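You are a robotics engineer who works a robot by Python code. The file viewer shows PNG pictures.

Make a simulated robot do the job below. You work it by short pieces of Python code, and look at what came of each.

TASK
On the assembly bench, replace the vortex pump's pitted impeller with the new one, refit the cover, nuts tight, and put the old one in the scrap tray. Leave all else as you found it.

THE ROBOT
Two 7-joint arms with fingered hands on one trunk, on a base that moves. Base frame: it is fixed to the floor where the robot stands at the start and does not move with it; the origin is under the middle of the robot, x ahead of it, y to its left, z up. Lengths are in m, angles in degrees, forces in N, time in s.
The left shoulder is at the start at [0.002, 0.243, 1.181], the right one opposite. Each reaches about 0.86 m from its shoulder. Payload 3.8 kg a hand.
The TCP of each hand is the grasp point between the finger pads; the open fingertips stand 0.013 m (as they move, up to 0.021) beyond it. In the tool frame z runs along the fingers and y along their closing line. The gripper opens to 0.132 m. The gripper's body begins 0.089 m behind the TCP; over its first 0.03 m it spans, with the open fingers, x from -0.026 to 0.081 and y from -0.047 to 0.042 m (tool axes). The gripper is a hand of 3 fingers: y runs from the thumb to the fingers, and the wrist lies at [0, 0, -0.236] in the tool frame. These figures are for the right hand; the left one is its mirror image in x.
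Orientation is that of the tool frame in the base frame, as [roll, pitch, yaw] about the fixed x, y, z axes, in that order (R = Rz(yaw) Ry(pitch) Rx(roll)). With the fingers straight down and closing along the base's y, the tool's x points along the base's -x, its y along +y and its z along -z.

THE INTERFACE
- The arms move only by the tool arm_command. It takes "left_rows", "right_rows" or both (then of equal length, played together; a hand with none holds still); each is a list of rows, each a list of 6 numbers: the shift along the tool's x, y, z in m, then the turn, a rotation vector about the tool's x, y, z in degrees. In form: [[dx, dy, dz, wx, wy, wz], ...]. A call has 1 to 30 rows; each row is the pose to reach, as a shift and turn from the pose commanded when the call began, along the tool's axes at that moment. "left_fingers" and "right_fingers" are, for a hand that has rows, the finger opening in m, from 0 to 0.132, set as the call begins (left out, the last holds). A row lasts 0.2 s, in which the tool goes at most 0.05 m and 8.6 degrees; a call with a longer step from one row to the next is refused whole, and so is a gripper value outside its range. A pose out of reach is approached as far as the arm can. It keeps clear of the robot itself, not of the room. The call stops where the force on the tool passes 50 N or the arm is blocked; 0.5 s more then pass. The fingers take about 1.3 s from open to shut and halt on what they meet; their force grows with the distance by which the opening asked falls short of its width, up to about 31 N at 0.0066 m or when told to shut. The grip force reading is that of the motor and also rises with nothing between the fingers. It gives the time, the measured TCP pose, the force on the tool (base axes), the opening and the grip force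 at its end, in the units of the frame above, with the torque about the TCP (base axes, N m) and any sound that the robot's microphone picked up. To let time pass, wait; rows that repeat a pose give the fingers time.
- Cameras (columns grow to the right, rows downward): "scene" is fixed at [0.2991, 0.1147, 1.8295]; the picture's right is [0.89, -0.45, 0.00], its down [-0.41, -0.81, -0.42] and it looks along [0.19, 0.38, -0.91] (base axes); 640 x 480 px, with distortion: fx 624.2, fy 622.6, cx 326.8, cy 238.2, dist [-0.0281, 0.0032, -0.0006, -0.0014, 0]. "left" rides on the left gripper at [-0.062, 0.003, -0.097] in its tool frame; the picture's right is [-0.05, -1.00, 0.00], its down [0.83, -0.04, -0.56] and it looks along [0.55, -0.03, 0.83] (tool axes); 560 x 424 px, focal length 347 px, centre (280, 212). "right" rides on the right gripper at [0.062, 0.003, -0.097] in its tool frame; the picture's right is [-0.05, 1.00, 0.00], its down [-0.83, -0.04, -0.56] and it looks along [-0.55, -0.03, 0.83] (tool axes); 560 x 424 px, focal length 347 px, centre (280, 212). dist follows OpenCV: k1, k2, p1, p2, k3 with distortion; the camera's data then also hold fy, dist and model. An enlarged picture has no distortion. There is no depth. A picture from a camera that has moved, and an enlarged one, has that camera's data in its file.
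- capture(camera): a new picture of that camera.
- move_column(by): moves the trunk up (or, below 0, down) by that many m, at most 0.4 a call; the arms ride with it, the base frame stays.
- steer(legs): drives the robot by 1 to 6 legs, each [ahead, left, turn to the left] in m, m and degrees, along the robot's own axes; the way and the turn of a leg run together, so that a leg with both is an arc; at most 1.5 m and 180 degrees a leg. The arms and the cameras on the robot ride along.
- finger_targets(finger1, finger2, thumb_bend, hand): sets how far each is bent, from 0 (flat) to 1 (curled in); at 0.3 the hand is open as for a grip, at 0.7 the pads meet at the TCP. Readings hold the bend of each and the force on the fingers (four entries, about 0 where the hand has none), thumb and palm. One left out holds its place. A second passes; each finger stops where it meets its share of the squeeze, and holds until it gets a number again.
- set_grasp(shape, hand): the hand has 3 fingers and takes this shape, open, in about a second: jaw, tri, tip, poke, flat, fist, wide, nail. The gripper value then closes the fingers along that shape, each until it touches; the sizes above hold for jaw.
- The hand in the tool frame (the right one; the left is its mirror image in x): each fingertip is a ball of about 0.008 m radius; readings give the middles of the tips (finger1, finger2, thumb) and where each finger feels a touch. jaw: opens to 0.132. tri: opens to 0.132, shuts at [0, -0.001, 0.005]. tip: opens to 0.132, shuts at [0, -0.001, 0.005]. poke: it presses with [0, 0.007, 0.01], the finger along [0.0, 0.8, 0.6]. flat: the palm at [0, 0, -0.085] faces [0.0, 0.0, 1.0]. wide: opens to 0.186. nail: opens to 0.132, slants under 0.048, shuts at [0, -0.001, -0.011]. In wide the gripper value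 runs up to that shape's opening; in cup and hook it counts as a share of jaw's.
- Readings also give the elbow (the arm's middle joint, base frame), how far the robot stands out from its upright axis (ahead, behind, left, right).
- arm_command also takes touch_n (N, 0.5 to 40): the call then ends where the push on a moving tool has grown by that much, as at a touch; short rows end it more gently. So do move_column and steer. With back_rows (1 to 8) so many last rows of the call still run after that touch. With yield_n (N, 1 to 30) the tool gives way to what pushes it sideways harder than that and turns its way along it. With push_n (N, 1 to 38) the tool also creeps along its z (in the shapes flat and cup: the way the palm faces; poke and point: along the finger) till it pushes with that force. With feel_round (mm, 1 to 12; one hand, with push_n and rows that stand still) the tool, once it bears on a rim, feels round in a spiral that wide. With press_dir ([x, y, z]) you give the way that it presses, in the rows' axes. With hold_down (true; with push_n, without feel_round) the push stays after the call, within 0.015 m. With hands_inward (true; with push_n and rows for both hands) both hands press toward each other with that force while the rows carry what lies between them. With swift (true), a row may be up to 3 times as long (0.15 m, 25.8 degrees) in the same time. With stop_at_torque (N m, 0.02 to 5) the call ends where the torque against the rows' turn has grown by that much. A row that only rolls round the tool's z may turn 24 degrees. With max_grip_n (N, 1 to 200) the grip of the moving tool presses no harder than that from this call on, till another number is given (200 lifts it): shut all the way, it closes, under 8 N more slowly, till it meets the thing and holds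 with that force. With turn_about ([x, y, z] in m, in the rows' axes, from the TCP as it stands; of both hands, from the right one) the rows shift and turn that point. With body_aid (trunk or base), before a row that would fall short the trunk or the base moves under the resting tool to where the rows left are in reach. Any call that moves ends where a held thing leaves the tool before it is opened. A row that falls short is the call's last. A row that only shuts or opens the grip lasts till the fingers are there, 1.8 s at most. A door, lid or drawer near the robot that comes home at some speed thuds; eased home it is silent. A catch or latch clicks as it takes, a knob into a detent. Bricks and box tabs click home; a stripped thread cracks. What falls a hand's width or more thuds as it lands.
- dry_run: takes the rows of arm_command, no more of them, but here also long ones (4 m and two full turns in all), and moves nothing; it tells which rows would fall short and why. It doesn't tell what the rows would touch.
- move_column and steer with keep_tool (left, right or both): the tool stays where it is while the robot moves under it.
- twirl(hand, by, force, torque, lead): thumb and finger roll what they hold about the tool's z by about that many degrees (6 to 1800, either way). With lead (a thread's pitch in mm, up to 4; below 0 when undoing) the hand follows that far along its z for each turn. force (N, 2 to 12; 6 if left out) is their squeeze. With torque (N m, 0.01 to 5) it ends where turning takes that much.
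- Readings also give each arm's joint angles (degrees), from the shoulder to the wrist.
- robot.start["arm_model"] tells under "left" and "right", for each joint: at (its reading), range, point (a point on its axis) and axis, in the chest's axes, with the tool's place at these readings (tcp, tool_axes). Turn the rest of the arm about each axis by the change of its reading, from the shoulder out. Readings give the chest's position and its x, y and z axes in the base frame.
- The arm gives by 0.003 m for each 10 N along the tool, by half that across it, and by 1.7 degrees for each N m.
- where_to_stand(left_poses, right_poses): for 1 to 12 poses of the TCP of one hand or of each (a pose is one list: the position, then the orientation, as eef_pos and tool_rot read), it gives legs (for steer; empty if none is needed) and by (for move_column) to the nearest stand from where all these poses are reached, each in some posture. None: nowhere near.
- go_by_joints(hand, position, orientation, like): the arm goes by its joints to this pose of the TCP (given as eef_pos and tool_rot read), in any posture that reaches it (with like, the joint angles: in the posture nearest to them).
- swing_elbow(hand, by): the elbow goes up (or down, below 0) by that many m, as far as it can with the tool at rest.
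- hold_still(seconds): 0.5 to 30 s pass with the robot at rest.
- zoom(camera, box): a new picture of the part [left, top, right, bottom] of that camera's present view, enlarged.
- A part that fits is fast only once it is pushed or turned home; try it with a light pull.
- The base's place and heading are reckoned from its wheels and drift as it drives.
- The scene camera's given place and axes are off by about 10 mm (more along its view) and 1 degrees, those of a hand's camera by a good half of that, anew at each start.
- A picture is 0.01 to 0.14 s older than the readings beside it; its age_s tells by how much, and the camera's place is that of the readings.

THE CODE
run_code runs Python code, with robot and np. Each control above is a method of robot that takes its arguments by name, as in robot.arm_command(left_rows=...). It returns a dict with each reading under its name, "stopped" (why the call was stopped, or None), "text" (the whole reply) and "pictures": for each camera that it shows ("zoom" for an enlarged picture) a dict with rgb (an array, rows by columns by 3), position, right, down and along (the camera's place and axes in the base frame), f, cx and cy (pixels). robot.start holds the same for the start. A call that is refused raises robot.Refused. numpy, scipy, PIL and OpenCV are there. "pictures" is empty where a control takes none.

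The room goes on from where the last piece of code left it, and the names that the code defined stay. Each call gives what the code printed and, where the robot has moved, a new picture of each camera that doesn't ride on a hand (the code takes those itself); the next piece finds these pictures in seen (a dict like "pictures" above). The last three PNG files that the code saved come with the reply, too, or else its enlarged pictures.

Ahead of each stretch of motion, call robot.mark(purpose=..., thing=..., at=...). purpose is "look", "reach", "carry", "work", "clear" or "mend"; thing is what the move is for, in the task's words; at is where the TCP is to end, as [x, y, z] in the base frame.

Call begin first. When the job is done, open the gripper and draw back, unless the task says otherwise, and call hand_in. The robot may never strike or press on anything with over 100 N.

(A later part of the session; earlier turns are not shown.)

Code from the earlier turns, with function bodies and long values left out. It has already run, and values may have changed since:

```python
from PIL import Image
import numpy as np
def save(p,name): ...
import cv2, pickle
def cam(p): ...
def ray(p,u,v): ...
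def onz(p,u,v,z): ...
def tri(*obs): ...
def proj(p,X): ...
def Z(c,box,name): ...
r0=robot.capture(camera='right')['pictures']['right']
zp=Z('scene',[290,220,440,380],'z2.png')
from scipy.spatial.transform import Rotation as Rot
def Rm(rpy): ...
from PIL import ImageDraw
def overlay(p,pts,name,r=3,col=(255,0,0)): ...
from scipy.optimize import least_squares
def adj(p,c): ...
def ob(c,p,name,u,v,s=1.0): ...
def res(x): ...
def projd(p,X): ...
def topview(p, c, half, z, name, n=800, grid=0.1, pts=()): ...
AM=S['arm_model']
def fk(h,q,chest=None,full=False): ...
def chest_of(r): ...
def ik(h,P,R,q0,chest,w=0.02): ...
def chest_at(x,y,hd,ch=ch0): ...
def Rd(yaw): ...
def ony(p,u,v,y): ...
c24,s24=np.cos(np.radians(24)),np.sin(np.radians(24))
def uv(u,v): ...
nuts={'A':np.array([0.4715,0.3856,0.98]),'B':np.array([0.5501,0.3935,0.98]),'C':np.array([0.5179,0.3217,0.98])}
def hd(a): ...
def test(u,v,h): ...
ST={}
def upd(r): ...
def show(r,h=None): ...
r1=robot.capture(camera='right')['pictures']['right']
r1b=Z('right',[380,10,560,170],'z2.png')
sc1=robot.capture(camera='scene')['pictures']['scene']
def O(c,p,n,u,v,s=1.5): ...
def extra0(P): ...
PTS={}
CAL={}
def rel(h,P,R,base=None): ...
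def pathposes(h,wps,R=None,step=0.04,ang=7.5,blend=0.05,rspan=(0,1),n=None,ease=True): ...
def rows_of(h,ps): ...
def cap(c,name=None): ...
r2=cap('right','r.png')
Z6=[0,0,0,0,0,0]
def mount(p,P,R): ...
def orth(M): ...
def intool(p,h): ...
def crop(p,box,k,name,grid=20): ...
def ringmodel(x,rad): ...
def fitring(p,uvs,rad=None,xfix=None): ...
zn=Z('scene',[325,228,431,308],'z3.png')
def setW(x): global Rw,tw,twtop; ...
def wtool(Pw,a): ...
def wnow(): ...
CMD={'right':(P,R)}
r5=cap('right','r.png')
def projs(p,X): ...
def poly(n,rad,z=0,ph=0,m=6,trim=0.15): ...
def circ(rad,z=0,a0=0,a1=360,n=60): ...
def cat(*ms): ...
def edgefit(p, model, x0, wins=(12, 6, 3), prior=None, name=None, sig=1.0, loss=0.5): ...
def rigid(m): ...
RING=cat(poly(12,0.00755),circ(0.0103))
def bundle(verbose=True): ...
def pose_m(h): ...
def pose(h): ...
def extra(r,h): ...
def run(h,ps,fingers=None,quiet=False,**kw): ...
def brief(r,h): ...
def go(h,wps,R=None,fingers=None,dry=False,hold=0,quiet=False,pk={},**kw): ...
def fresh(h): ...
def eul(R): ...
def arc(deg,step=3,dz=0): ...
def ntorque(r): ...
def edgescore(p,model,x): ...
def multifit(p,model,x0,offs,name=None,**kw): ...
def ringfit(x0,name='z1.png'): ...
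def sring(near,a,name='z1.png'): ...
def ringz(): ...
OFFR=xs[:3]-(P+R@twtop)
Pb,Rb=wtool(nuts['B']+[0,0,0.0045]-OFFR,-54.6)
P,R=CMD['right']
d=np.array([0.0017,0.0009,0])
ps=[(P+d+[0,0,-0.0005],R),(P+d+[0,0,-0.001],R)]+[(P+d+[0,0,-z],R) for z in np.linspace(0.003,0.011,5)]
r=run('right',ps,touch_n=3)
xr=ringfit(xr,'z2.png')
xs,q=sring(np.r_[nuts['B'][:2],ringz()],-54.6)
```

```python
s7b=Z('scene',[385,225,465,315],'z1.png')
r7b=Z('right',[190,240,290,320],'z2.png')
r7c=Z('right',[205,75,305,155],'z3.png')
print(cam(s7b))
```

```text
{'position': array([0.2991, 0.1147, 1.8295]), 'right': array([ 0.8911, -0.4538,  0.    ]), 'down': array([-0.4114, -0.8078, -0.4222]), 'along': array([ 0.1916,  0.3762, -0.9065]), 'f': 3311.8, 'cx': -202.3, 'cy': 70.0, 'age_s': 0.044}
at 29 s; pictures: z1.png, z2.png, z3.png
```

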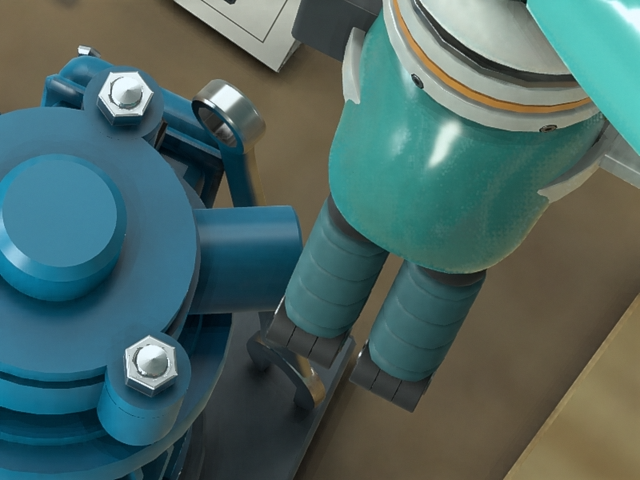

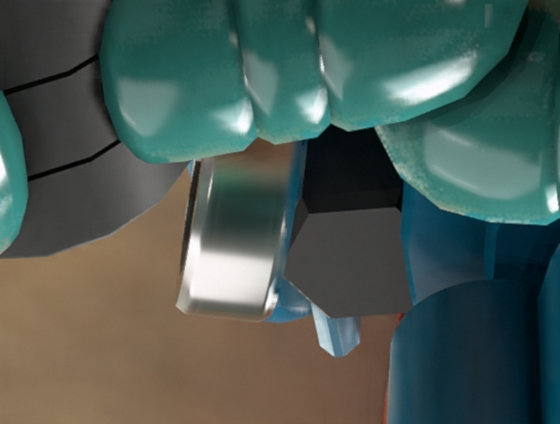

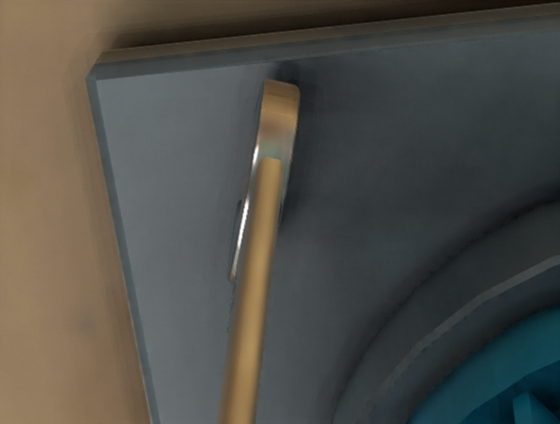

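```python
A_=lambda p,c:adj(p,CAL[c])
ringL,e=tri((A_(s7b,'s'),229,115),(A_(r7b,'r'),241,232)); print('ring',ringL,e)
for q in((258,368),(303,408)): print('jaw tip',onz(A_(s7b,'s'),*q,0.803))
print('open end mid',tri((A_(s7b,'s'),287,365),(A_(r7c,'r'),264,180)))
print('port end',tri((A_(s7b,'s'),297,255),(A_(r1b,'r'),104,355)))
print('box corner screw',tri((A_(zn,'s'),494,113),(A_(r1b,'r'),178,398)))
print('box other screw',tri((A_(zn,'s'),341,39),(A_(r7b,'r'),340,345)))
# wrench plane normal from the edge-on view
q=A_(r7c,'r'); _,d1=ray(q,283,85); _,d2=ray(A_(r7b,'r'),232,312); n=np.cross(d1,d2); print('view plane normal',n/np.linalg.norm(n))
print(pose_m('right'))
```

```text
ring [0.576  0.3758 0.9681] [np.float64(0.0007467324368399971), np.float64(0.0007467324368399706)]
jaw tip [0.5928 0.3449 0.803 ]
jaw tip [0.5989 0.3267 0.803 ]
open end mid (array([0.5966, 0.3368, 0.8195]), [np.float64(0.0009770836979149334), np.float64(0.0009770836979150184)])
port end (array([0.5685, 0.3285, 0.9758]), [np.float64(0.0003284598791070192), np.float64(0.0003284598791071154)])
box corner screw (array([0.5876, 0.3881, 0.9275]), [np.float64(0.00032066941956257857), np.float64(0.00032066941956276923)])
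box other screw (array([0.5528, 0.4138, 0.946 ]), [np.float64(0.005032739917611126), np.float64(0.005032739917611394)])
view plane normal [0.9339 0.357  0.0205]
(array([0.5866, 0.3085, 0.9988]), array([[ 0.5504, -0.8349,  0.0057],
       [-0.8347, -0.5504, -0.015 ],
       [ 0.0157,  0.0035, -0.9999]]))
at 29 s; pictures: none, as the robot has not moved
```

```python
ctr=(nuts['A']+nuts['B']+nuts['C'])/3; print('pump axis',ctr)
# circles drawn on the first scene picture to get the motor's radius
q=A_(zp,'s'); pts=[]
for R_,z_ in((0.056,0.86),(0.058,0.95),(0.066,0.825)): pts+=list(circ(R_,0,n=40)[0]+[ctr[0],ctr[1],z_])
overlay(q,pts,'z1.png',r=1)
foot=np.array([0.5958,0.3358,0.803]); ax=ringL-foot; ax/=np.linalg.norm(ax)
n=np.array([0.934,0.357,0]); n-=ax*(n@ax); n/=np.linalg.norm(n)
zf=np.cross(ax,n); zf*=np.sign(zf[1]); print('axis',ax,'n',n,'approach',zf)
G=ringL-0.098*ax; print('grasp',G,np.linalg.norm((G-ctr)[:2]))
def frame(x,y): return np.array([x,y,np.cross(x,y)]).T
Rg=frame(-ax,-n); Rg=Rg@Rot.from_euler('y',5,degrees=True).as_matrix(); print(Rg,eul(Rg))
ch=chest_of(ST)
print(ik('right',G,Rg,ST['right_joint angles'],ch)); print(ik('right',G,frame(ax,n),[100,14,-70,69,92,-94,60],ch))
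Ppre=G-0.075*Rg[:,2]
go('right',[[0.625,0.255,0.99],Ppre],Rg,dry=True)
print(robot.dry_run(right_rows=rows_of('right',[(np.array([0.625,0.255,0.99]),pose('right')[1]),(Ppre,Rg),(G,Rg)]))['text'])
```

```text
pump axis [0.5064 0.3562 1.0038]
axis [-0.1155  0.2339  0.9654] n [0.9315 0.3629 0.0236] approach [-0.3448  0.902  -0.2598]
grasp [0.5874 0.3529 0.8735] 0.08103948882476529
[[ 0.1451 -0.9315 -0.3334]
 [-0.3116 -0.3629  0.8782]
 [-0.9391 -0.0236 -0.3429]] [-176.07   69.9   -65.02]
(array([  47.4786,   18.5802,  -44.934 ,   78.6355,   96.3013,  -43.7127,
       -152.3489]), np.float64(0.01049171426125467))
(array([ 43.8596,  15.4918, -40.0335,  76.0112,  99.8024, -45.8942,
        19.2636]), np.float64(0.01059543183067234))
12 every row is in reach
right fingertips at the last pose, as now bent (base frame): [[0.617, 0.272, 0.893], [0.614, 0.279, 0.916], [0.622, 0.277, 0.905]]
every row is in reach
right fingertips at the last pose, as now bent (base frame): [[0.592, 0.338, 0.867], [0.589, 0.345, 0.89], [0.597, 0.343, 0.879]]
at 29 s; pictures: scene, z1.png
```

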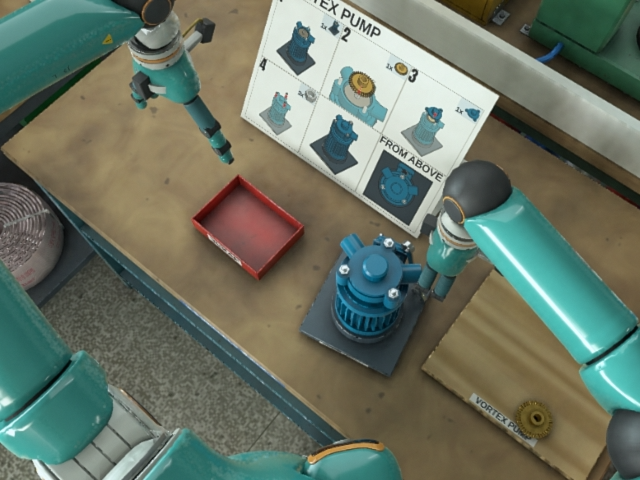

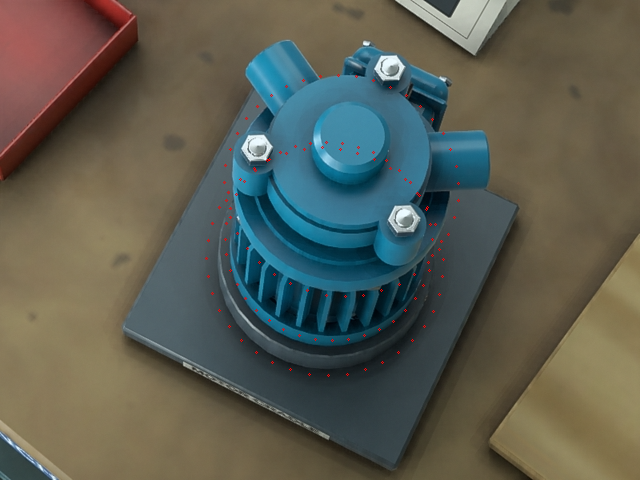

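```python
robot.mark(purpose='mend',thing='wrench',at=list(map(float,G)))
r=go('right',[[0.625,0.25,0.985],Ppre],Rg,fingers=0.04,pk=dict(step=0.025,blend=0.05))
r=upd(robot.set_grasp(shape='jaw',hand='right')); brief(r,'right')
r8=cap('right','r.png'); print(r['right_fingertips'])
```

```text
stopped: stopped in row 8 (right hand): the arm was blocked (forearm on something outside); the commanded pose is now the measured one | t 32.4
 pos [0.623, 0.2668, 0.9637] rot [-176.2, 39.0, -60.8] F [-0.2, 1.1, 0.3] T [-0.02, 0.01, 0.02] w 0.0378 gf 0.1 ff [0.1, 0.1, 0.0, 0.0, 0.1, 0.0] q [74.4, 40.1, -59.5, 95.6, 93.4, -60.4, -120.7]
stopped: None | t 33.2
 pos [0.6232, 0.2668, 0.964] rot [-176.4, 39.0, -60.9] F [0.2, 0.1, -0.1] T [-0.03, 0.0, -0.01] w 0.1308 gf 0.0 ff [0.1, 0.1, 0.0, 0.0, 0.0, 0.1] q [74.4, 40.0, -59.5, 95.6, 93.4, -60.5, -120.7]
[[0.0123, 0.0716, 0.0062], [-0.0125, 0.0705, 0.0064], [-0.0002, -0.0737, 0.0046]]
at 33 s; pictures: scene, r.png
```

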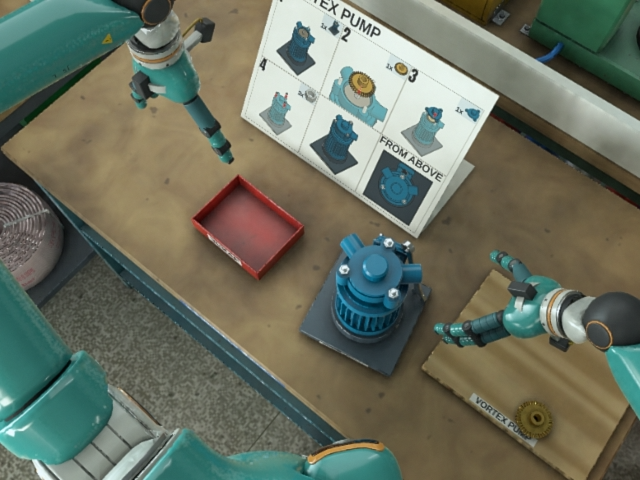

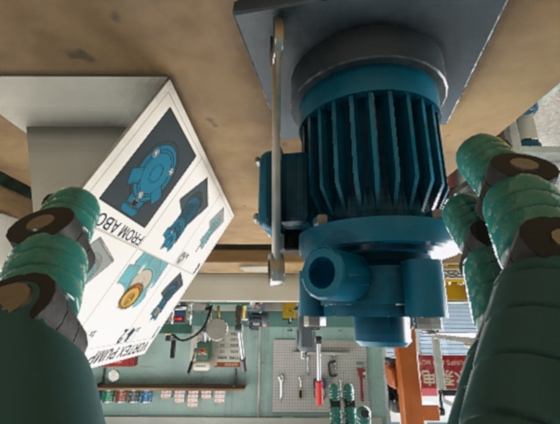

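```python
CMD['right']=None
print(ST['right_elbow'],ST['stands out'],ST['chest position'],ST['robot x, y, heading'])
P_,R_,pts=fk('right',ST['right_joint angles'],chest_of(ST),True); print(np.array(pts))
ims=[r0['rgb'],r1['rgb'],r2['rgb'],r5['rgb']]
Image.fromarray(np.vstack([np.hstack(ims[:2]),np.hstack(ims[2:])])).save('z1.png')
def arm_overlay(p,name):
    L=[pts[3]+(pts[5]-pts[3])*t for t in np.linspace(0,1,8)]+[pts[1]+(pts[3]-pts[1])*t for t in np.linspace(0,1,8)]
    print([proj(p,X).round() for X in L])
arm_overlay(r0,None)
for z in (0.9,1.0,1.1,1.15,1.2): print(z,onz(r0,110,345,z),onz(r0,185,190,z))
```

```text
[0.6552, -0.1653, 1.1201] [0.545, 0.28, 0.587, 0.424] [0.2087, 0.0253, 1.1823] [0.2227, 0.0298, 23.2]
[[ 0.2961 -0.1263  1.1798]
 [ 0.3413 -0.1771  1.1915]
 [ 0.4352 -0.1832  1.169 ]
 [ 0.6568 -0.168   1.1193]
 [ 0.6847 -0.0722  1.1232]
 [ 0.6826  0.1289  1.1455]
 [ 0.6688  0.1607  1.1029]]
[array([ 70., 455.]), array([116., 460.]), array([162., 466.]), array([208., 471.]), array([256., 477.]), array([304., 482.]), array([353., 488.]), array([403., 494.]), array([-637.,  212.]), array([-361.,  307.]), array([-209.,  359.]), array([-112.,  392.]), array([-45., 415.]), array([  4., 432.]), array([ 41., 445.]), array([ 70., 455.])]
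0.9 [ 0.7987 -0.2684  0.9   ] [ 0.5093 -0.0817  0.9   ]
1.0 [ 0.6623 -0.1821  1.    ] [ 0.4532 -0.0472  1.    ]
1.1 [ 0.5259 -0.0957  1.1   ] [ 0.3972 -0.0127  1.1   ]
1.15 [ 0.4577 -0.0526  1.15  ] [0.3692 0.0046 1.15  ]
1.2 [ 0.3895 -0.0094  1.2   ] [0.3411 0.0218 1.2   ]
at 33 s; pictures: z1.png
```

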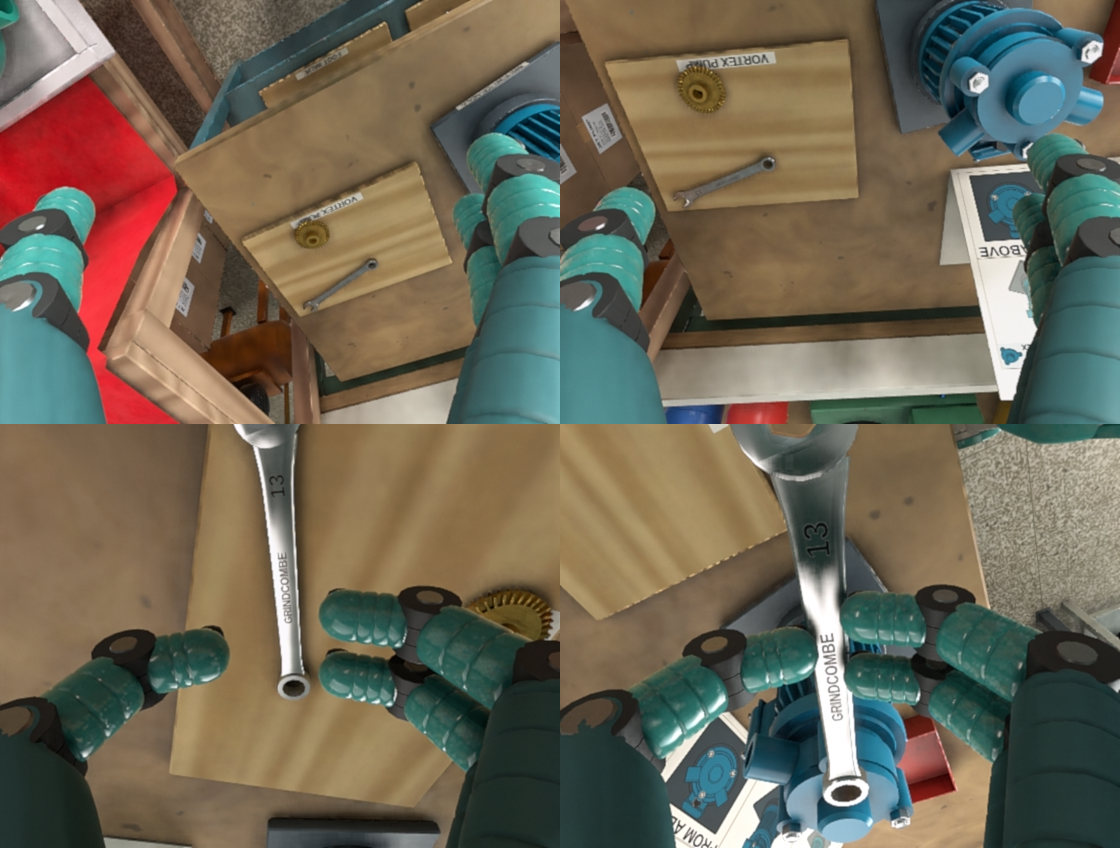

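```python
def ike(h,P,R,q0,ez):
    rg=np.array(AM[h]['range'],float); q0=np.clip(np.array(q0,float),rg[:,0]+1,rg[:,1]-1); ch=chest_of(ST)
    def f(q):
        p,r,pts=fk(h,q,ch,True)
        return np.concatenate([(p-P)*1000,Rot.from_matrix(r@R.T).as_rotvec()*300,[(pts[3][2]-ez)*100],0.002*(q-q0)])
    s=least_squares(f,q0,bounds=(rg[:,0],rg[:,1])); e=fk(h,s.x,ch,True)[2][3]
    return s.x.round(),round(np.linalg.norm(s.fun[:6]),1),e.round(3),'v=%.3f'%(-s24*e[0]+c24*e[1])
for nm,P,R in(('now',*pose('right')),('pre',Ppre,Rg),('grasp',G,Rg)):
    for ez in(1.15,1.19,1.23): print(nm,ez,*ike('right',P,R,ST['right_joint angles'],ez))
```

```text
now 1.15 [  80.   43.  -67.   96.   99.  -54. -121.] 0.0 [ 0.662 -0.169  1.15 ] v=-0.424
now 1.19 [  88.   45.  -79.   96.  107.  -46. -124.] 0.0 [ 0.666 -0.166  1.19 ] v=-0.422
now 1.23 [  96.   46.  -91.   96.  117.  -38. -129.] 0.0 [ 0.664 -0.157  1.23 ] v=-0.413
pre 1.15 [  64.   42.  -74.   90.  142.  -25. -172.] 1.8 [ 0.639 -0.203  1.067] v=-0.445
pre 1.19 [  65.   42.  -75.   90.  142.  -25. -172.] 2.6 [ 0.64  -0.202  1.069] v=-0.445
pre 1.23 [  65.   42.  -75.   90.  142.  -24. -172.] 3.4 [ 0.641 -0.202  1.071] v=-0.445
grasp 1.15 [  66.   30.  -76.   80.  140.  -22. -172.] 2.2 [ 0.629 -0.137  1.047] v=-0.381
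grasp 1.19 [  66.   30.  -77.   80.  141.  -22. -172.] 3.0 [ 0.629 -0.137  1.049] v=-0.381
grasp 1.23 [  67.   30.  -77.   80.  141.  -22. -172.] 3.8 [ 0.63  -0.137  1.051] v=-0.381
at 33 s; pictures: none, as the robot has not moved
```

```python
for tilt in (0,8,15):
    Ru=frame(ax,n)@Rot.from_euler('y',-tilt,degrees=True).as_matrix(); print('tilt',tilt,Ru[:,2])
    for nm,P,R in(('pre',G-0.05*Ru[:,2],Ru),('grasp',G,Ru)):
        for ez in(1.13,1.17,1.21):
            print(' ',nm,ez,*ike('right',P,R,[80,35,-90,85,150,-25,-10],ez),'|',*ike('right',P,R,[80,35,-100,85,-150,25,-50],ez))
```

```text
tilt 0 [-0.3448  0.902  -0.2598]
  pre 1.13 [ 65.  38. -79.  84. 164. -25. -15.] 0.9 [ 0.636 -0.18   1.058] v=-0.423 | [  82.   37. -105.   83. -141.  -29.  -55.] 0.0 [ 0.657 -0.141  1.13 ] v=-0.396
  pre 1.17 [ 65.  38. -79.  84. 164. -25. -14.] 1.5 [ 0.637 -0.179  1.058] v=-0.423 | [  92.   33. -121.   83. -118.  -38.  -69.] 0.0 [ 0.657 -0.104  1.17 ] v=-0.362
  pre 1.21 [ 65.  38. -79.  84. 164. -25. -14.] 2.0 [ 0.637 -0.179  1.059] v=-0.423 | [ 103.   22. -142.   83.  -96.  -54.  -75.] 0.0 [ 0.637 -0.041  1.21 ] v=-0.296
  grasp 1.13 [ 66.  29. -80.  77. 164. -23. -15.] 1.1 [ 0.627 -0.136  1.045] v=-0.379 | [  86.   27. -111.   77. -128.  -31.  -62.] 0.0 [ 0.646 -0.086  1.13 ] v=-0.341
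  grasp 1.17 [ 66.  29. -80.  77. 164. -23. -15.] 1.6 [ 0.628 -0.136  1.046] v=-0.379 | [  96.   21. -129.   76. -105.  -43.  -72.] 0.0 [ 0.636 -0.042  1.17 ] v=-0.297
  grasp 1.21 [ 66.  29. -80.  77. 164. -23. -15.] 2.1 [ 0.628 -0.135  1.046] v=-0.379 | [ 104.   11. -147.   76.  -86.  -57.  -74.] 0.2 [0.608 0.011 1.198] v=-0.238
tilt 8 [-0.3253  0.8607 -0.3916]
  pre 1.13 [ 76.  39. -89.  88. 164. -18.  -6.] 0.3 [ 0.654 -0.164  1.11 ] v=-0.416 | [  83.   39. -100.   88. -164.  -19.  -32.] 0.2 [ 0.66  -0.147  1.143] v=-0.403
  pre 1.17 [ 76.  39. -89.  88. 164. -18.  -6.] 0.9 [ 0.655 -0.164  1.111] v=-0.416 | [  89.   37. -109.   88. -141.  -22.  -50.] 0.0 [ 0.661 -0.128  1.17 ] v=-0.386
  pre 1.21 [ 76.  40. -89.  88. 164. -18.  -6.] 1.4 [ 0.655 -0.164  1.112] v=-0.416 | [  99.   32. -125.   87. -115.  -31.  -66.] 0.0 [ 0.654 -0.09   1.21 ] v=-0.348
  grasp 1.13 [ 76.  31. -89.  81. 164. -17.  -7.] 0.5 [ 0.644 -0.121  1.092] v=-0.373 | [  84.   30. -102.   80. -155.  -18.  -39.] 0.0 [ 0.65 -0.1   1.13] v=-0.356
  grasp 1.17 [ 76.  31. -89.  81. 164. -17.  -6.] 1.1 [ 0.645 -0.121  1.093] v=-0.373 | [  93.   27. -117.   80. -123.  -25.  -61.] 0.0 [ 0.647 -0.069  1.17 ] v=-0.326
  grasp 1.21 [ 76.  31. -90.  81. 164. -17.  -6.] 1.7 [ 0.645 -0.121  1.094] v=-0.373 | [ 104.   19. -135.   80.  -99.  -39.  -71.] 0.0 [ 0.626 -0.019  1.21 ] v=-0.272
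tilt 15 [-0.3031  0.8108 -0.5008]
  pre 1.13 [ 79.  39. -89.  90. 137. -18.  23.] 0.0 [ 0.659 -0.156  1.13 ] v=-0.410 | [  79.   39.  -89.   90.  -43.   18. -157.] 0.0 [ 0.659 -0.156  1.13 ] v=-0.410
  pre 1.17 [ 86.  39. -98.  90. 164. -15.   2.] 0.2 [ 0.662 -0.142  1.16 ] v=-0.399 | [  84.   39.  -96.   90.  -24.   15. -172.] 0.3 [ 0.661 -0.146  1.153] v=-0.402
  pre 1.21 [ 86.  39. -98.  90. 164. -15.   2.] 0.8 [ 0.662 -0.142  1.161] v=-0.399 | [  85.   39.  -96.   90.  -23.   15. -172.] 1.1 [ 0.662 -0.145  1.154] v=-0.402
  grasp 1.13 [ 83.  31. -96.  83. 157. -14.   7.] 0.0 [ 0.651 -0.104  1.13 ] v=-0.360 | [  83.   31.  -96.   83.  -24.   14. -172.] 0.0 [ 0.651 -0.105  1.129] v=-0.360
  grasp 1.17 [ 85.  31. -98.  83. 164. -14.   2.] 0.5 [ 0.651 -0.101  1.136] v=-0.357 | [  83.   31.  -96.   83.  -24.   14. -172.] 0.8 [ 0.651 -0.104  1.13 ] v=-0.360
  grasp 1.21 [ 85.  31. -98.  83. 164. -14.   2.] 1.1 [ 0.652 -0.1    1.137] v=-0.357 | [  84.   31.  -96.   83.  -23.   14. -172.] 1.5 [ 0.651 -0.104  1.132] v=-0.360
at 33 s; pictures: none, as the robot has not moved
```

```python
r8a=Z('right',[190,0,400,300],'z1.png')
Rg=frame(-ax,-n)@Rot.from_euler('y',3,degrees=True).as_matrix(); Ppre=G-0.065*Rg[:,2]
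for nm,P in(('pre',Ppre),('grasp',G)):
    for ez in (1.18,1.2): print(nm,*ike('right',P,Rg,[92,33,-121,83,62,38,-69],ez))
qt=ike('right',Ppre,Rg,[92,33,-121,83,62,38,-69],1.195)[0]; q0=np.array(ST['right_joint angles'])
for t in np.linspace(0,1,9):
    P,R,pts=fk('right',q0+(qt-q0)*t,chest_of(ST),True)
    tips_=[P+R@np.array(a) for a in([0.012,0.082,0.005],[-0.012,0.082,0.005],[0,-0.083,0.005],[0.085,0,-0.097])]
    print(round(t,2),P.round(3),'elbow',pts[3].round(3),'R fingers',[round(np.linalg.norm((a-ctr)[:2]),3) for a in tips_[:2]],'z',[round(a[2],3) for a in tips_])
overlay(A_(r8a,'r'),[ringL,foot,G],'z1.png')
```

```text
pre [  92.   37. -118.   87.   56.   33.  -65.] 0.0 [ 0.661 -0.123  1.18 ] v=-0.381
pre [  97.   33. -127.   87.   67.   39.  -70.] 0.0 [ 0.657 -0.099  1.2  ] v=-0.358
grasp [  97.   22. -129.   78.   75.   39.  -71.] 0.0 [ 0.637 -0.042  1.18 ] v=-0.297
grasp [ 103.   16. -140.   78.   87.   48.  -73.] 0.0 [ 0.62  -0.009  1.2  ] v=-0.260
0.0 [0.623 0.266 0.962] elbow [ 0.657 -0.168  1.119] R fingers [np.float64(0.141), np.float64(0.122)] z [np.float64(0.947), np.float64(0.962), np.float64(0.962), np.float64(0.984)]
0.12 [0.63  0.294 0.943] elbow [ 0.658 -0.158  1.128] R fingers [np.float64(0.108), np.float64(0.091)] z [np.float64(0.925), np.float64(0.941), np.float64(0.947), np.float64(0.958)]
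0.25 [0.636 0.316 0.928] elbow [ 0.659 -0.148  1.136] R fingers [np.float64(0.086), np.float64(0.07)] z [np.float64(0.906), np.float64(0.923), np.float64(0.934), np.float64(0.934)]
0.38 [0.639 0.331 0.915] elbow [ 0.66  -0.14   1.145] R fingers [np.float64(0.073), np.float64(0.06)] z [np.float64(0.891), np.float64(0.91), np.float64(0.924), np.float64(0.911)]
0.5 [0.639 0.34  0.906] elbow [ 0.66  -0.131  1.154] R fingers [np.float64(0.066), np.float64(0.055)] z [np.float64(0.881), np.float64(0.901), np.float64(0.916), np.float64(0.891)]
0.62 [0.635 0.341 0.899] elbow [ 0.66  -0.124  1.164] R fingers [np.float64(0.061), np.float64(0.051)] z [np.float64(0.875), np.float64(0.895), np.float64(0.909), np.float64(0.874)]
0.75 [0.627 0.334 0.895] elbow [ 0.66  -0.117  1.174] R fingers [np.float64(0.06), np.float64(0.05)] z [np.float64(0.872), np.float64(0.894), np.float64(0.903), np.float64(0.859)]
0.88 [0.617 0.318 0.892] elbow [ 0.659 -0.111  1.184] R fingers [np.float64(0.07), np.float64(0.061)] z [np.float64(0.872), np.float64(0.895), np.float64(0.897), np.float64(0.849)]
1.0 [0.605 0.294 0.891] elbow [ 0.658 -0.105  1.195] R fingers [np.float64(0.095), np.float64(0.087)] z [np.float64(0.877), np.float64(0.899), np.float64(0.892), np.float64(0.841)]
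at 33 s; pictures: z1.png
```

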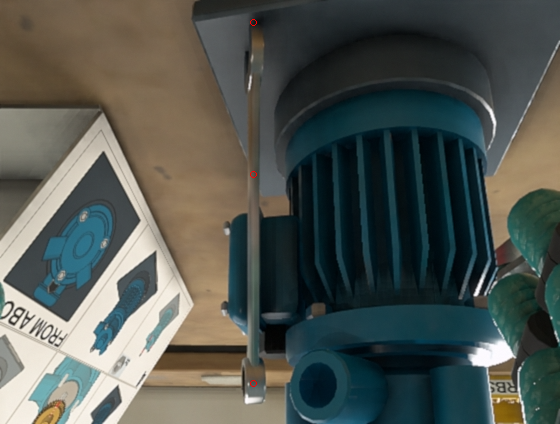

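```python
Ppre=G-0.11*Rg[:,2]+[0,0,0.005]
print(Ppre,*ike('right',Ppre,Rg,[92,33,-121,83,62,38,-69],1.2))
qt=ike('right',Ppre,Rg,[92,33,-121,83,62,38,-69],1.2)[0]
for t in np.linspace(0,1,9):
    P,R,pts=fk('right',q0+(qt-q0)*t,chest_of(ST),True)
    tips_=[P+R@np.array(a) for a in([0.012,0.03,0.013],[-0.012,0.03,0.013],[0,-0.03,0.013],[0.085,0,-0.097])]
    print(round(t,2),P.round(3),'elbow',pts[3].round(3),'R fingers',[round(np.linalg.norm((a-ctr)[:2]),3) for a in tips_[:2]],'ahead of wrench',round(max((a-G)@zf for a in tips_[:3]),3),'cam z',round(tips_[3][2],3))
```

```text
[0.6246 0.2551 0.9125] [  94.   44. -119.   92.   52.   34.  -62.] 0.0 [ 0.665 -0.16   1.2  ] v=-0.417
0.0 [0.623 0.266 0.962] elbow [ 0.657 -0.168  1.119] R fingers [np.float64(0.139), np.float64(0.121)] ahead of wrench -0.099 cam z 0.984
0.12 [0.642 0.288 0.947] elbow [ 0.659 -0.165  1.129] R fingers [np.float64(0.134), np.float64(0.119)] ahead of wrench -0.078 cam z 0.963
0.25 [0.658 0.305 0.937] elbow [ 0.661 -0.162  1.139] R fingers [np.float64(0.138), np.float64(0.126)] ahead of wrench -0.063 cam z 0.944
0.38 [0.669 0.315 0.931] elbow [ 0.662 -0.16   1.149] R fingers [np.float64(0.143), np.float64(0.133)] ahead of wrench -0.054 cam z 0.926
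0.5 [0.673 0.32  0.927] elbow [ 0.663 -0.159  1.16 ] R fingers [np.float64(0.145), np.float64(0.136)] ahead of wrench -0.05 cam z 0.911
0.62 [0.67  0.317 0.925] elbow [ 0.664 -0.158  1.17 ] R fingers [np.float64(0.141), np.float64(0.133)] ahead of wrench -0.051 cam z 0.897
0.75 [0.66  0.307 0.923] elbow [ 0.665 -0.158  1.181] R fingers [np.float64(0.134), np.float64(0.126)] ahead of wrench -0.059 cam z 0.885
0.88 [0.645 0.287 0.921] elbow [ 0.665 -0.159  1.192] R fingers [np.float64(0.129), np.float64(0.121)] ahead of wrench -0.073 cam z 0.875
1.0 [0.626 0.258 0.918] elbow [ 0.665 -0.16   1.203] R fingers [np.float64(0.134), np.float64(0.127)] ahead of wrench -0.097 cam z 0.867
at 33 s; pictures: none, as the robot has not moved
```

```python
r=upd(robot.arm_command(right_rows=[Z6],right_fingers=0.018,max_grip_n=20)); brief(r,'right')
if r['stopped'] is None:
    r=upd(robot.go_by_joints(hand='right',position=list(map(float,Ppre)),orientation=list(map(float,eul(Rg))),like=list(map(float,qt)))); brief(r,'right'); print(r['right_elbow'],r['right_fingertips'])
    CMD['right']=None
r9=cap('right','r.png')
pp,RR=pose('right')
overlay(A_(r9,'r'),[ringL,foot,G]+[pp+RR@np.array(t) for t in ST['right_fingertips']],'r.png')
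```

```text
stopped: None | t 36.1
 pos [0.6231, 0.2668, 0.9637] rot [-176.4, 39.0, -60.9] F [-0.4, 0.6, 1.0] T [0.03, 0.0, -0.03] w 0.0174 gf 0.0 ff [0.0, 0.0, 0.0, 0.1, 0.1, 0.0] q [74.4, 40.0, -59.5, 95.6, 93.4, -60.5, -120.8]
  > right_mean force [0.12, 0.05, 0.04]
stopped: None | t 38.9
 pos [0.6246, 0.2542, 0.9126] rot [-174.6, 71.9, -63.8] F [0.0, -0.3, -0.4] T [0.0, 0.0, 0.02] w 0.0181 gf 0.0 ff [0.1, 0.0, 0.1, 0.0, 0.1, 0.0] q [92.7, 44.5, -118.3, 91.9, 50.5, 33.9, -61.9]
[0.6633, -0.1599, 1.1968] [[0.0127, 0.0178, 0.0057], [-0.0121, 0.0174, 0.0051], [-0.0001, -0.0191, 0.0039]]
at 39 s; pictures: scene, r.png
```

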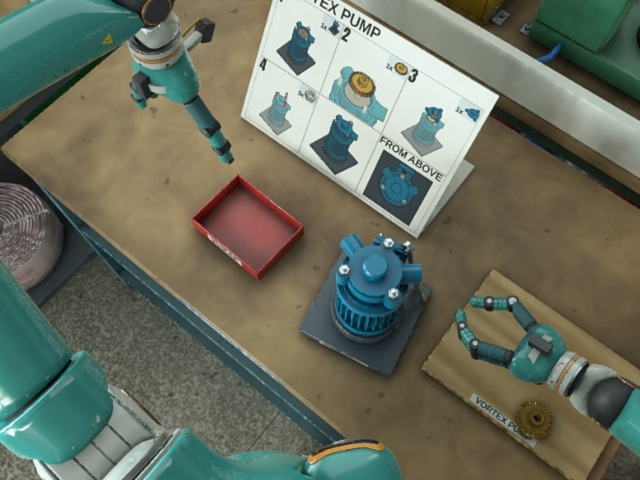

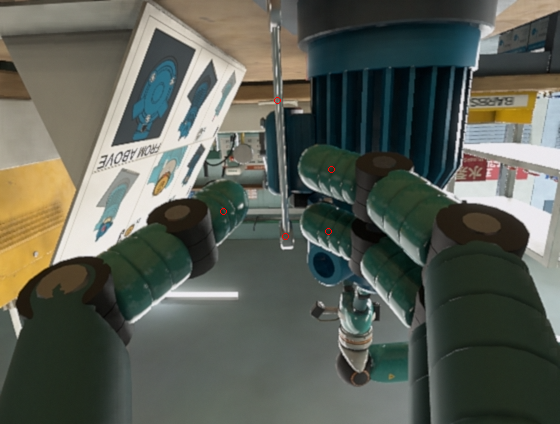

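```python
sz=Z('scene',[440,280,560,390],'z1.png'); q=A_(sz,'s')
# resample the scene picture on the tool's y-z plane through the upper finger
ys=np.linspace(-0.08,0.08,800); zs_=np.linspace(0.03,-0.13,800); Y,Zz=np.meshgrid(ys,zs_)
X=pp+np.stack([np.full_like(Y,-0.012),Y,Zz],-1)@RR.T; u,v=projd(q,X)
im=Image.fromarray(cv2.remap(sz['rgb'],u.astype('f4'),v.astype('f4'),cv2.INTER_CUBIC)); d=ImageDraw.Draw(im)
for k in range(0,800,50): d.line([k,0,k,800],fill=(255,255,0)); d.line([0,k,800,k],fill=(255,255,0)); d.text((k+2,2),'%d'%round(ys[k]*1000)); d.text((2,k+2),'%d'%round(zs_[k]*1000))
im.save('z1.png')
r9a=Z('right',[220,0,400,136],'z2.png'); qq=A_(r9a,'r'); overlay(qq,[G],'z2.png')
# motor silhouette: distance of the edge rays from the pump axis
q9=A_(r9,'r')
for uvv in((312,90),(470,90)):
    o,dd=ray(q9,*uvv); nn=np.cross(dd,[0,0,1]); nn/=np.linalg.norm(nn); print('R',abs((ctr-o)@nn))
```

```text
R 0.05132175122451267
R 0.04884322836892727
at 39 s; pictures: z1.png, z2.png
```

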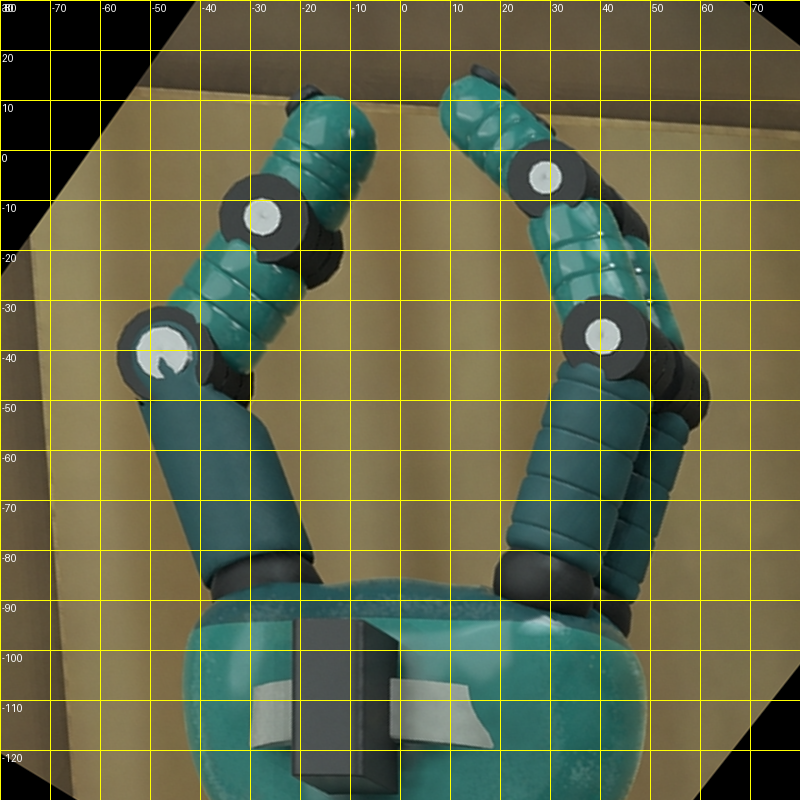

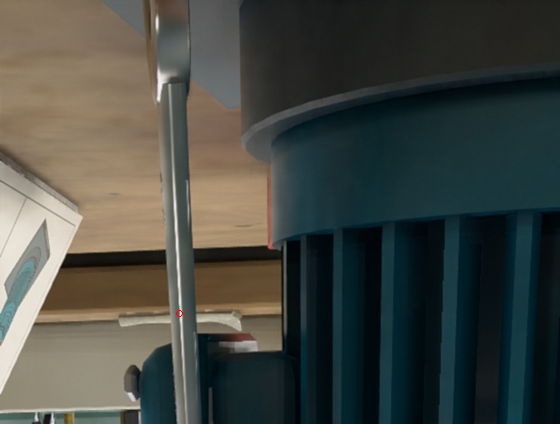

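```python
Gt=G-0.004*Rg[:,2]
r=go('right',[Gt-0.03*Rg[:,2]],Rg,fingers=0.016,pk=dict(step=0.025)); print(r['right_elbow'])
r10=cap('right'); q=A_(r10,'r')
r10a=Z('right',[200,90,380,260],'z1.png'); overlay(A_(r10a,'r'),[G+ax*k for k in(-0.02,0,0.02,0.04)],'z1.png')
print('G in tool',pose_m('right')[1].T@(G-pose_m('right')[0]))
```

```text
stopped: None | t 40.5
 pos [0.599, 0.3229, 0.8843] rot [-176.5, 71.8, -65.2] F [0.2, 0.3, 0.2] T [0.01, 0.0, 0.0] w 0.0155 gf 0.0 ff [0.0, 0.1, 0.1, 0.0, 0.0, 0.1] q [89.7, 32.7, -114.9, 83.0, 53.5, 30.2, -62.0]
[0.6555, -0.1039, 1.1627]
G in tool [0.0003 0.0001 0.0339]
at 40 s; pictures: scene, z1.png
```

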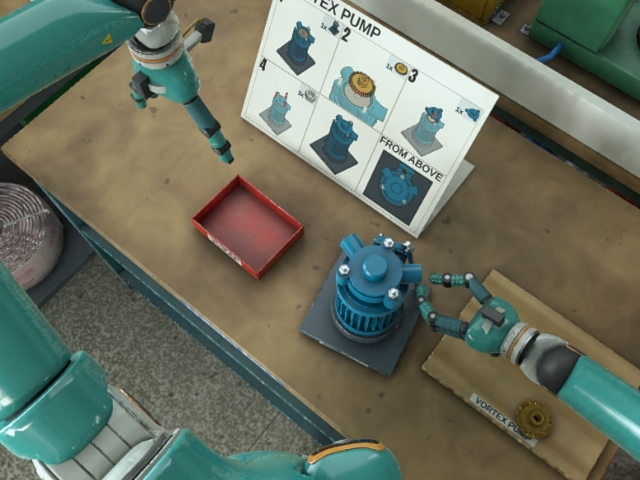

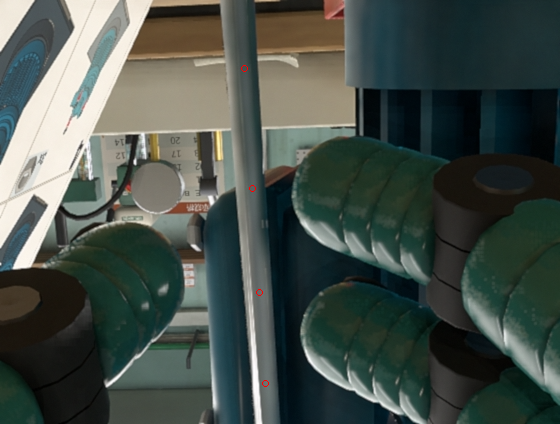

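```python
r=go('right',[Gt],Rg,touch_n=2.5,pk=dict(step=0.005,ease=False)); print(r['right_elbow'])
if r['stopped'] is None:
    r=run('right',[CMD['right']]*2,fingers=0.0,max_grip_n=15); print(r['right_fingertips'],r.get('right_touch'))
r10a=Z('right',[170,110,420,400],'z1.png')
s=Z('scene',[370,230,480,340],'z2.png')
```

```text
stopped: stopped in row 7 (right hand): the force on the tool changed by as much as was asked; the commanded pose now lies on the row's line, as far along as the tool got | t 42.7
 pos [0.5887, 0.3472, 0.8757] rot [-176.6, 71.9, -65.3] F [0.9, -0.9, 0.0] T [0.03, 0.03, 0.0] w 0.0149 gf 0.0 ff [0.0, 1.1, 0.0, 0.1, 0.1, 0.1] q [88.5, 28.3, -113.5, 78.9, 53.3, 29.0, -61.2]
[0.6498, -0.0866, 1.1505]
at 43 s; pictures: scene, z1.png, z2.png
```

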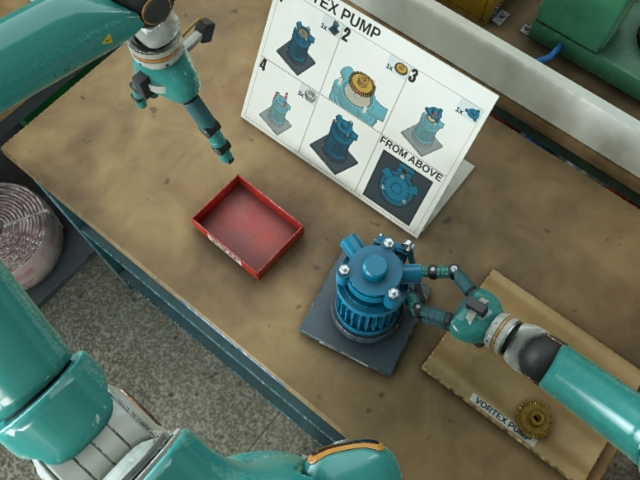

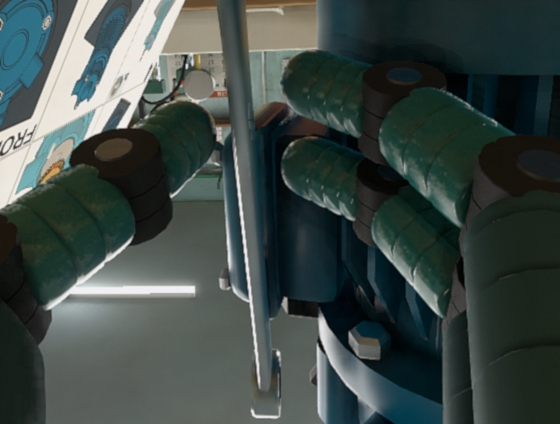

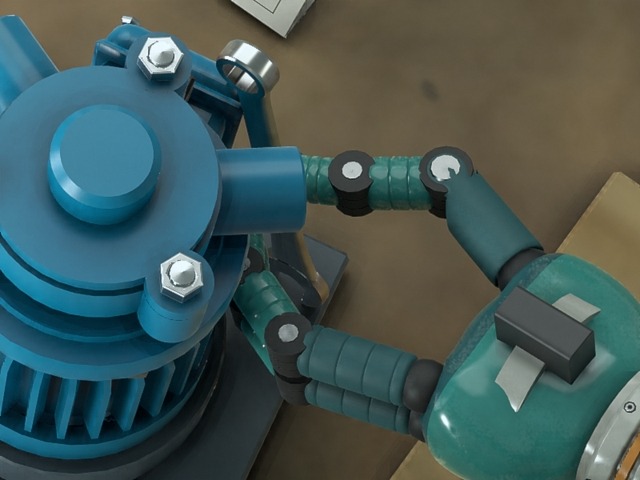

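```python
r=run('right',[CMD['right']]*2,fingers=0.0,max_grip_n=15); print(r['right_fingertips'],r.get('right_touch'))
r10a=Z('right',[170,110,420,400],'z1.png')
s=Z('scene',[370,230,480,340],'z2.png')
```

```text
stopped: None | t 44.0
 pos [0.589, 0.3477, 0.876] rot [-176.5, 71.8, -65.4] F [-0.3, 0.0, 0.0] T [0.05, -0.04, 0.0] w 0.0 gf 15.0 ff [7.0, 6.3, 0.0, 0.0, 13.3, 0.0] q [88.5, 28.5, -113.4, 79.2, 53.4, 28.8, -61.4]
  > right_mean force [0.09, -0.14, 0.21]
[[0.0125, 0.0066, 0.0049], [-0.0121, 0.0074, 0.0053], [-0.0001, -0.0089, 0.0041]] [[0.0107, 0.0013, 0.0051], [-0.0119, 0.0016, 0.0043], [-0.0007, -0.0038, 0.0048]]
at 44 s; pictures: scene, z1.png, z2.png
```

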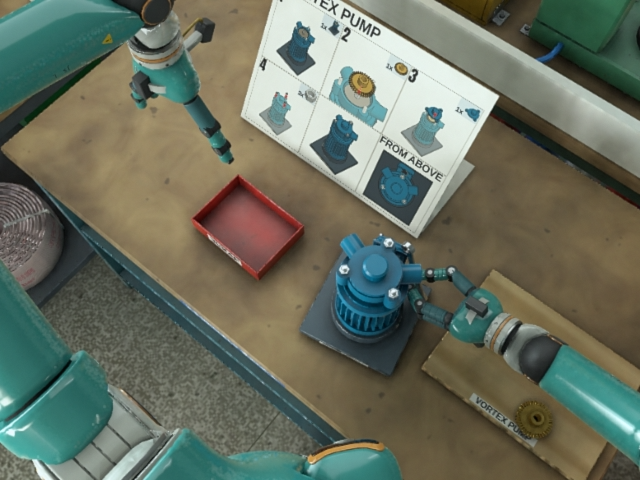

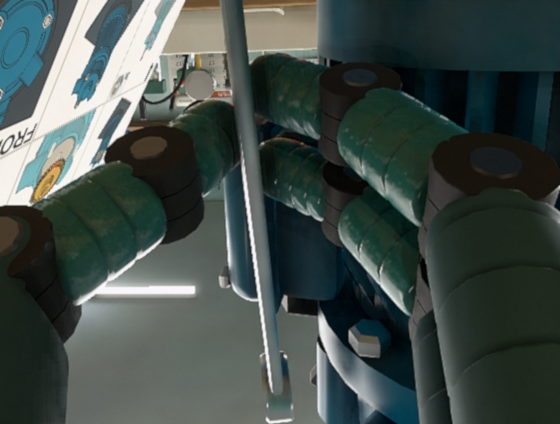

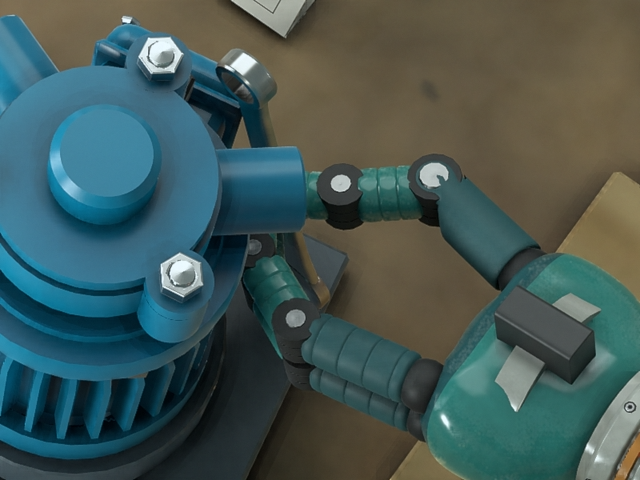

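```python
P,R=CMD['right']; up=np.array([0,0,1.]); nh=np.array([0.932,0.363,0]); zh=np.array([-0.363,0.932,0])
robot.mark(purpose='mend',thing='wrench',at=[0.66,0.29,0.935])
r=go('right',[P+0.008*nh-0.008*zh+0.007*up,P+0.03*nh-0.025*zh+0.025*up,P+0.05*nh-0.05*zh+0.065*up],R,pk=dict(step=0.015,blend=0.02)); print(r['right_elbow'],r.get('right_touch'))
r11=cap('right','r.png'); s11=Z('scene',[380,190,540,330],'z1.png')
```

```text
stopped: None | t 46.1
 pos [0.6542, 0.3199, 0.94] rot [-176.5, 71.8, -65.3] F [0.6, -1.3, -0.8] T [0.03, -0.01, -0.03] w 0.0 gf 15.3 ff [7.1, 6.6, 0.0, 0.0, 13.8, 0.0] q [97.3, 34.9, -118.7, 78.0, 48.0, 37.2, -48.6]
[0.6592, -0.1038, 1.2046] [[0.0107, 0.001, 0.0054], [-0.0118, 0.0024, 0.0045], [0.0001, -0.003, 0.0049]]
at 46 s; pictures: scene, r.png, z1.png
```

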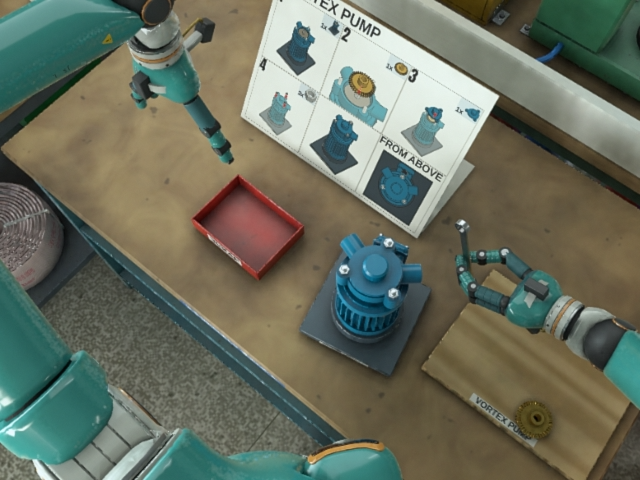

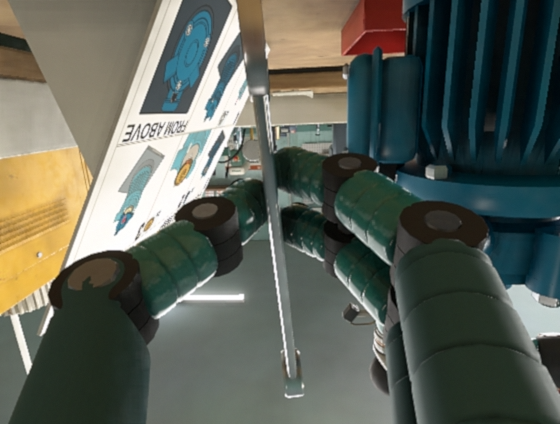

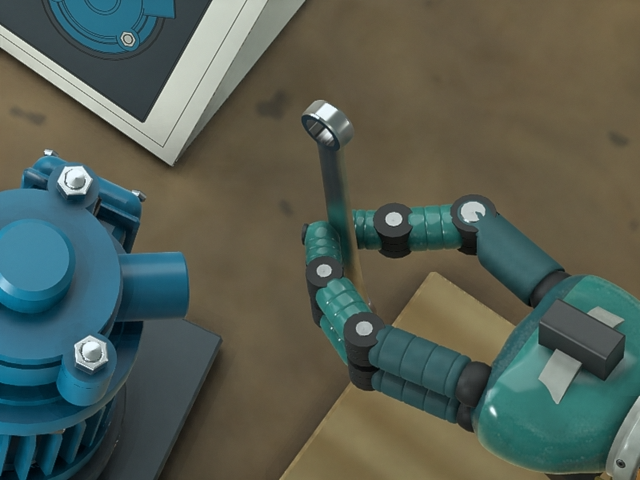

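```python
CMD['left']=None
robot.mark(purpose='reach',thing='nut',at=list(map(float,nuts['A']+[0,0,-0.005])))
r=upd(robot.set_grasp(shape='nail',hand='left'))
go('left',[nuts['A']+[0,0,0.05]],Rd(155.4),dry=True)
r=go('left',[nuts['A']+[-0.02,0.04,0.09],nuts['A']+[0,0,0.05]],Rd(155.4),fingers=0.024); print(r['left_elbow'],r['left_fingertips'])
l2=cap('left','l.png')
```

```text
9 every row is in reach
left fingertips at the last pose, as now bent (base frame): [[0.507, 0.437, 1.049], [0.485, 0.447, 1.049], [0.434, 0.307, 1.05]]
stopped: None | t 49.5
 pos [0.4657, 0.3727, 1.0548] rot [179.9, 0.0, 155.2] F [0.1, 1.0, 0.9] T [0.01, -0.02, 0.02] w 0.0252 gf 0.1 ff [0.0, 0.0, 0.0, 0.0, 0.0, 0.1] q [-38.0, 144.4, 55.1, 115.7, -55.7, 68.1, -85.4]
[0.2085, 0.4925, 1.3868] [[-0.0124, 0.0173, -0.0126], [0.0123, 0.0183, -0.0116], [0.0002, -0.0219, -0.0125]]
at 49 s; pictures: scene, l.png
```

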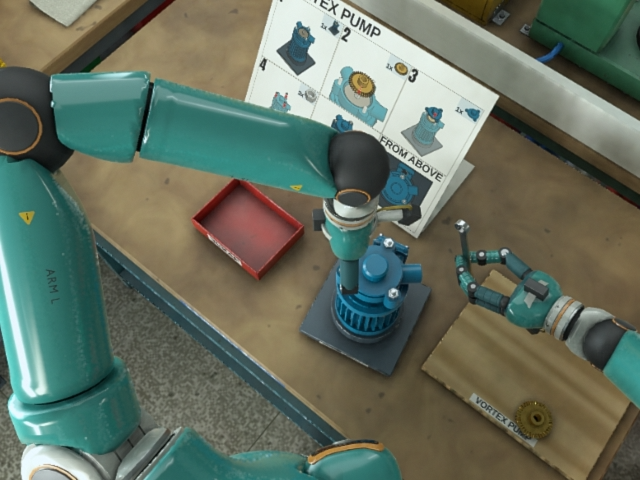

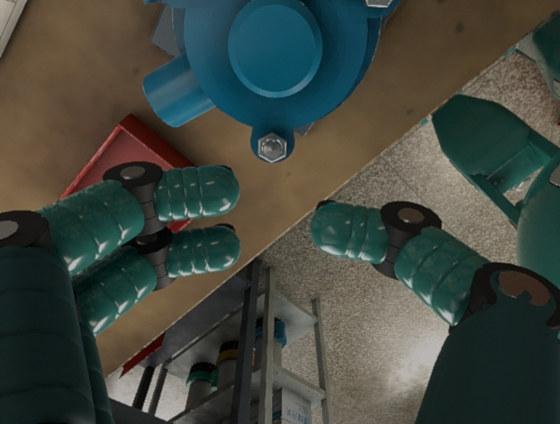

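```python
l2a=Z('left',[225,112,319,183],'z1.png')
l2b=Z('left',[205,0,405,151],'z2.png')
l2c=Z('left',[100,100,400,327],'z3.png')
pl,Rl=pose_m('left'); overlay(A_(l2c,'l'),[pl+Rl@np.array(t) for t in ST['left_fingertips']]+[nuts['A']],'z3.png')
overlay(A_(l2a,'l'),[nuts['A']],'z1.png'); overlay(A_(l2b,'l'),[nuts['A'],nuts['C'],PTS['boss']],'z2.png')
```

```text
at 49 s; pictures: z3.png, z1.png, z2.png
```

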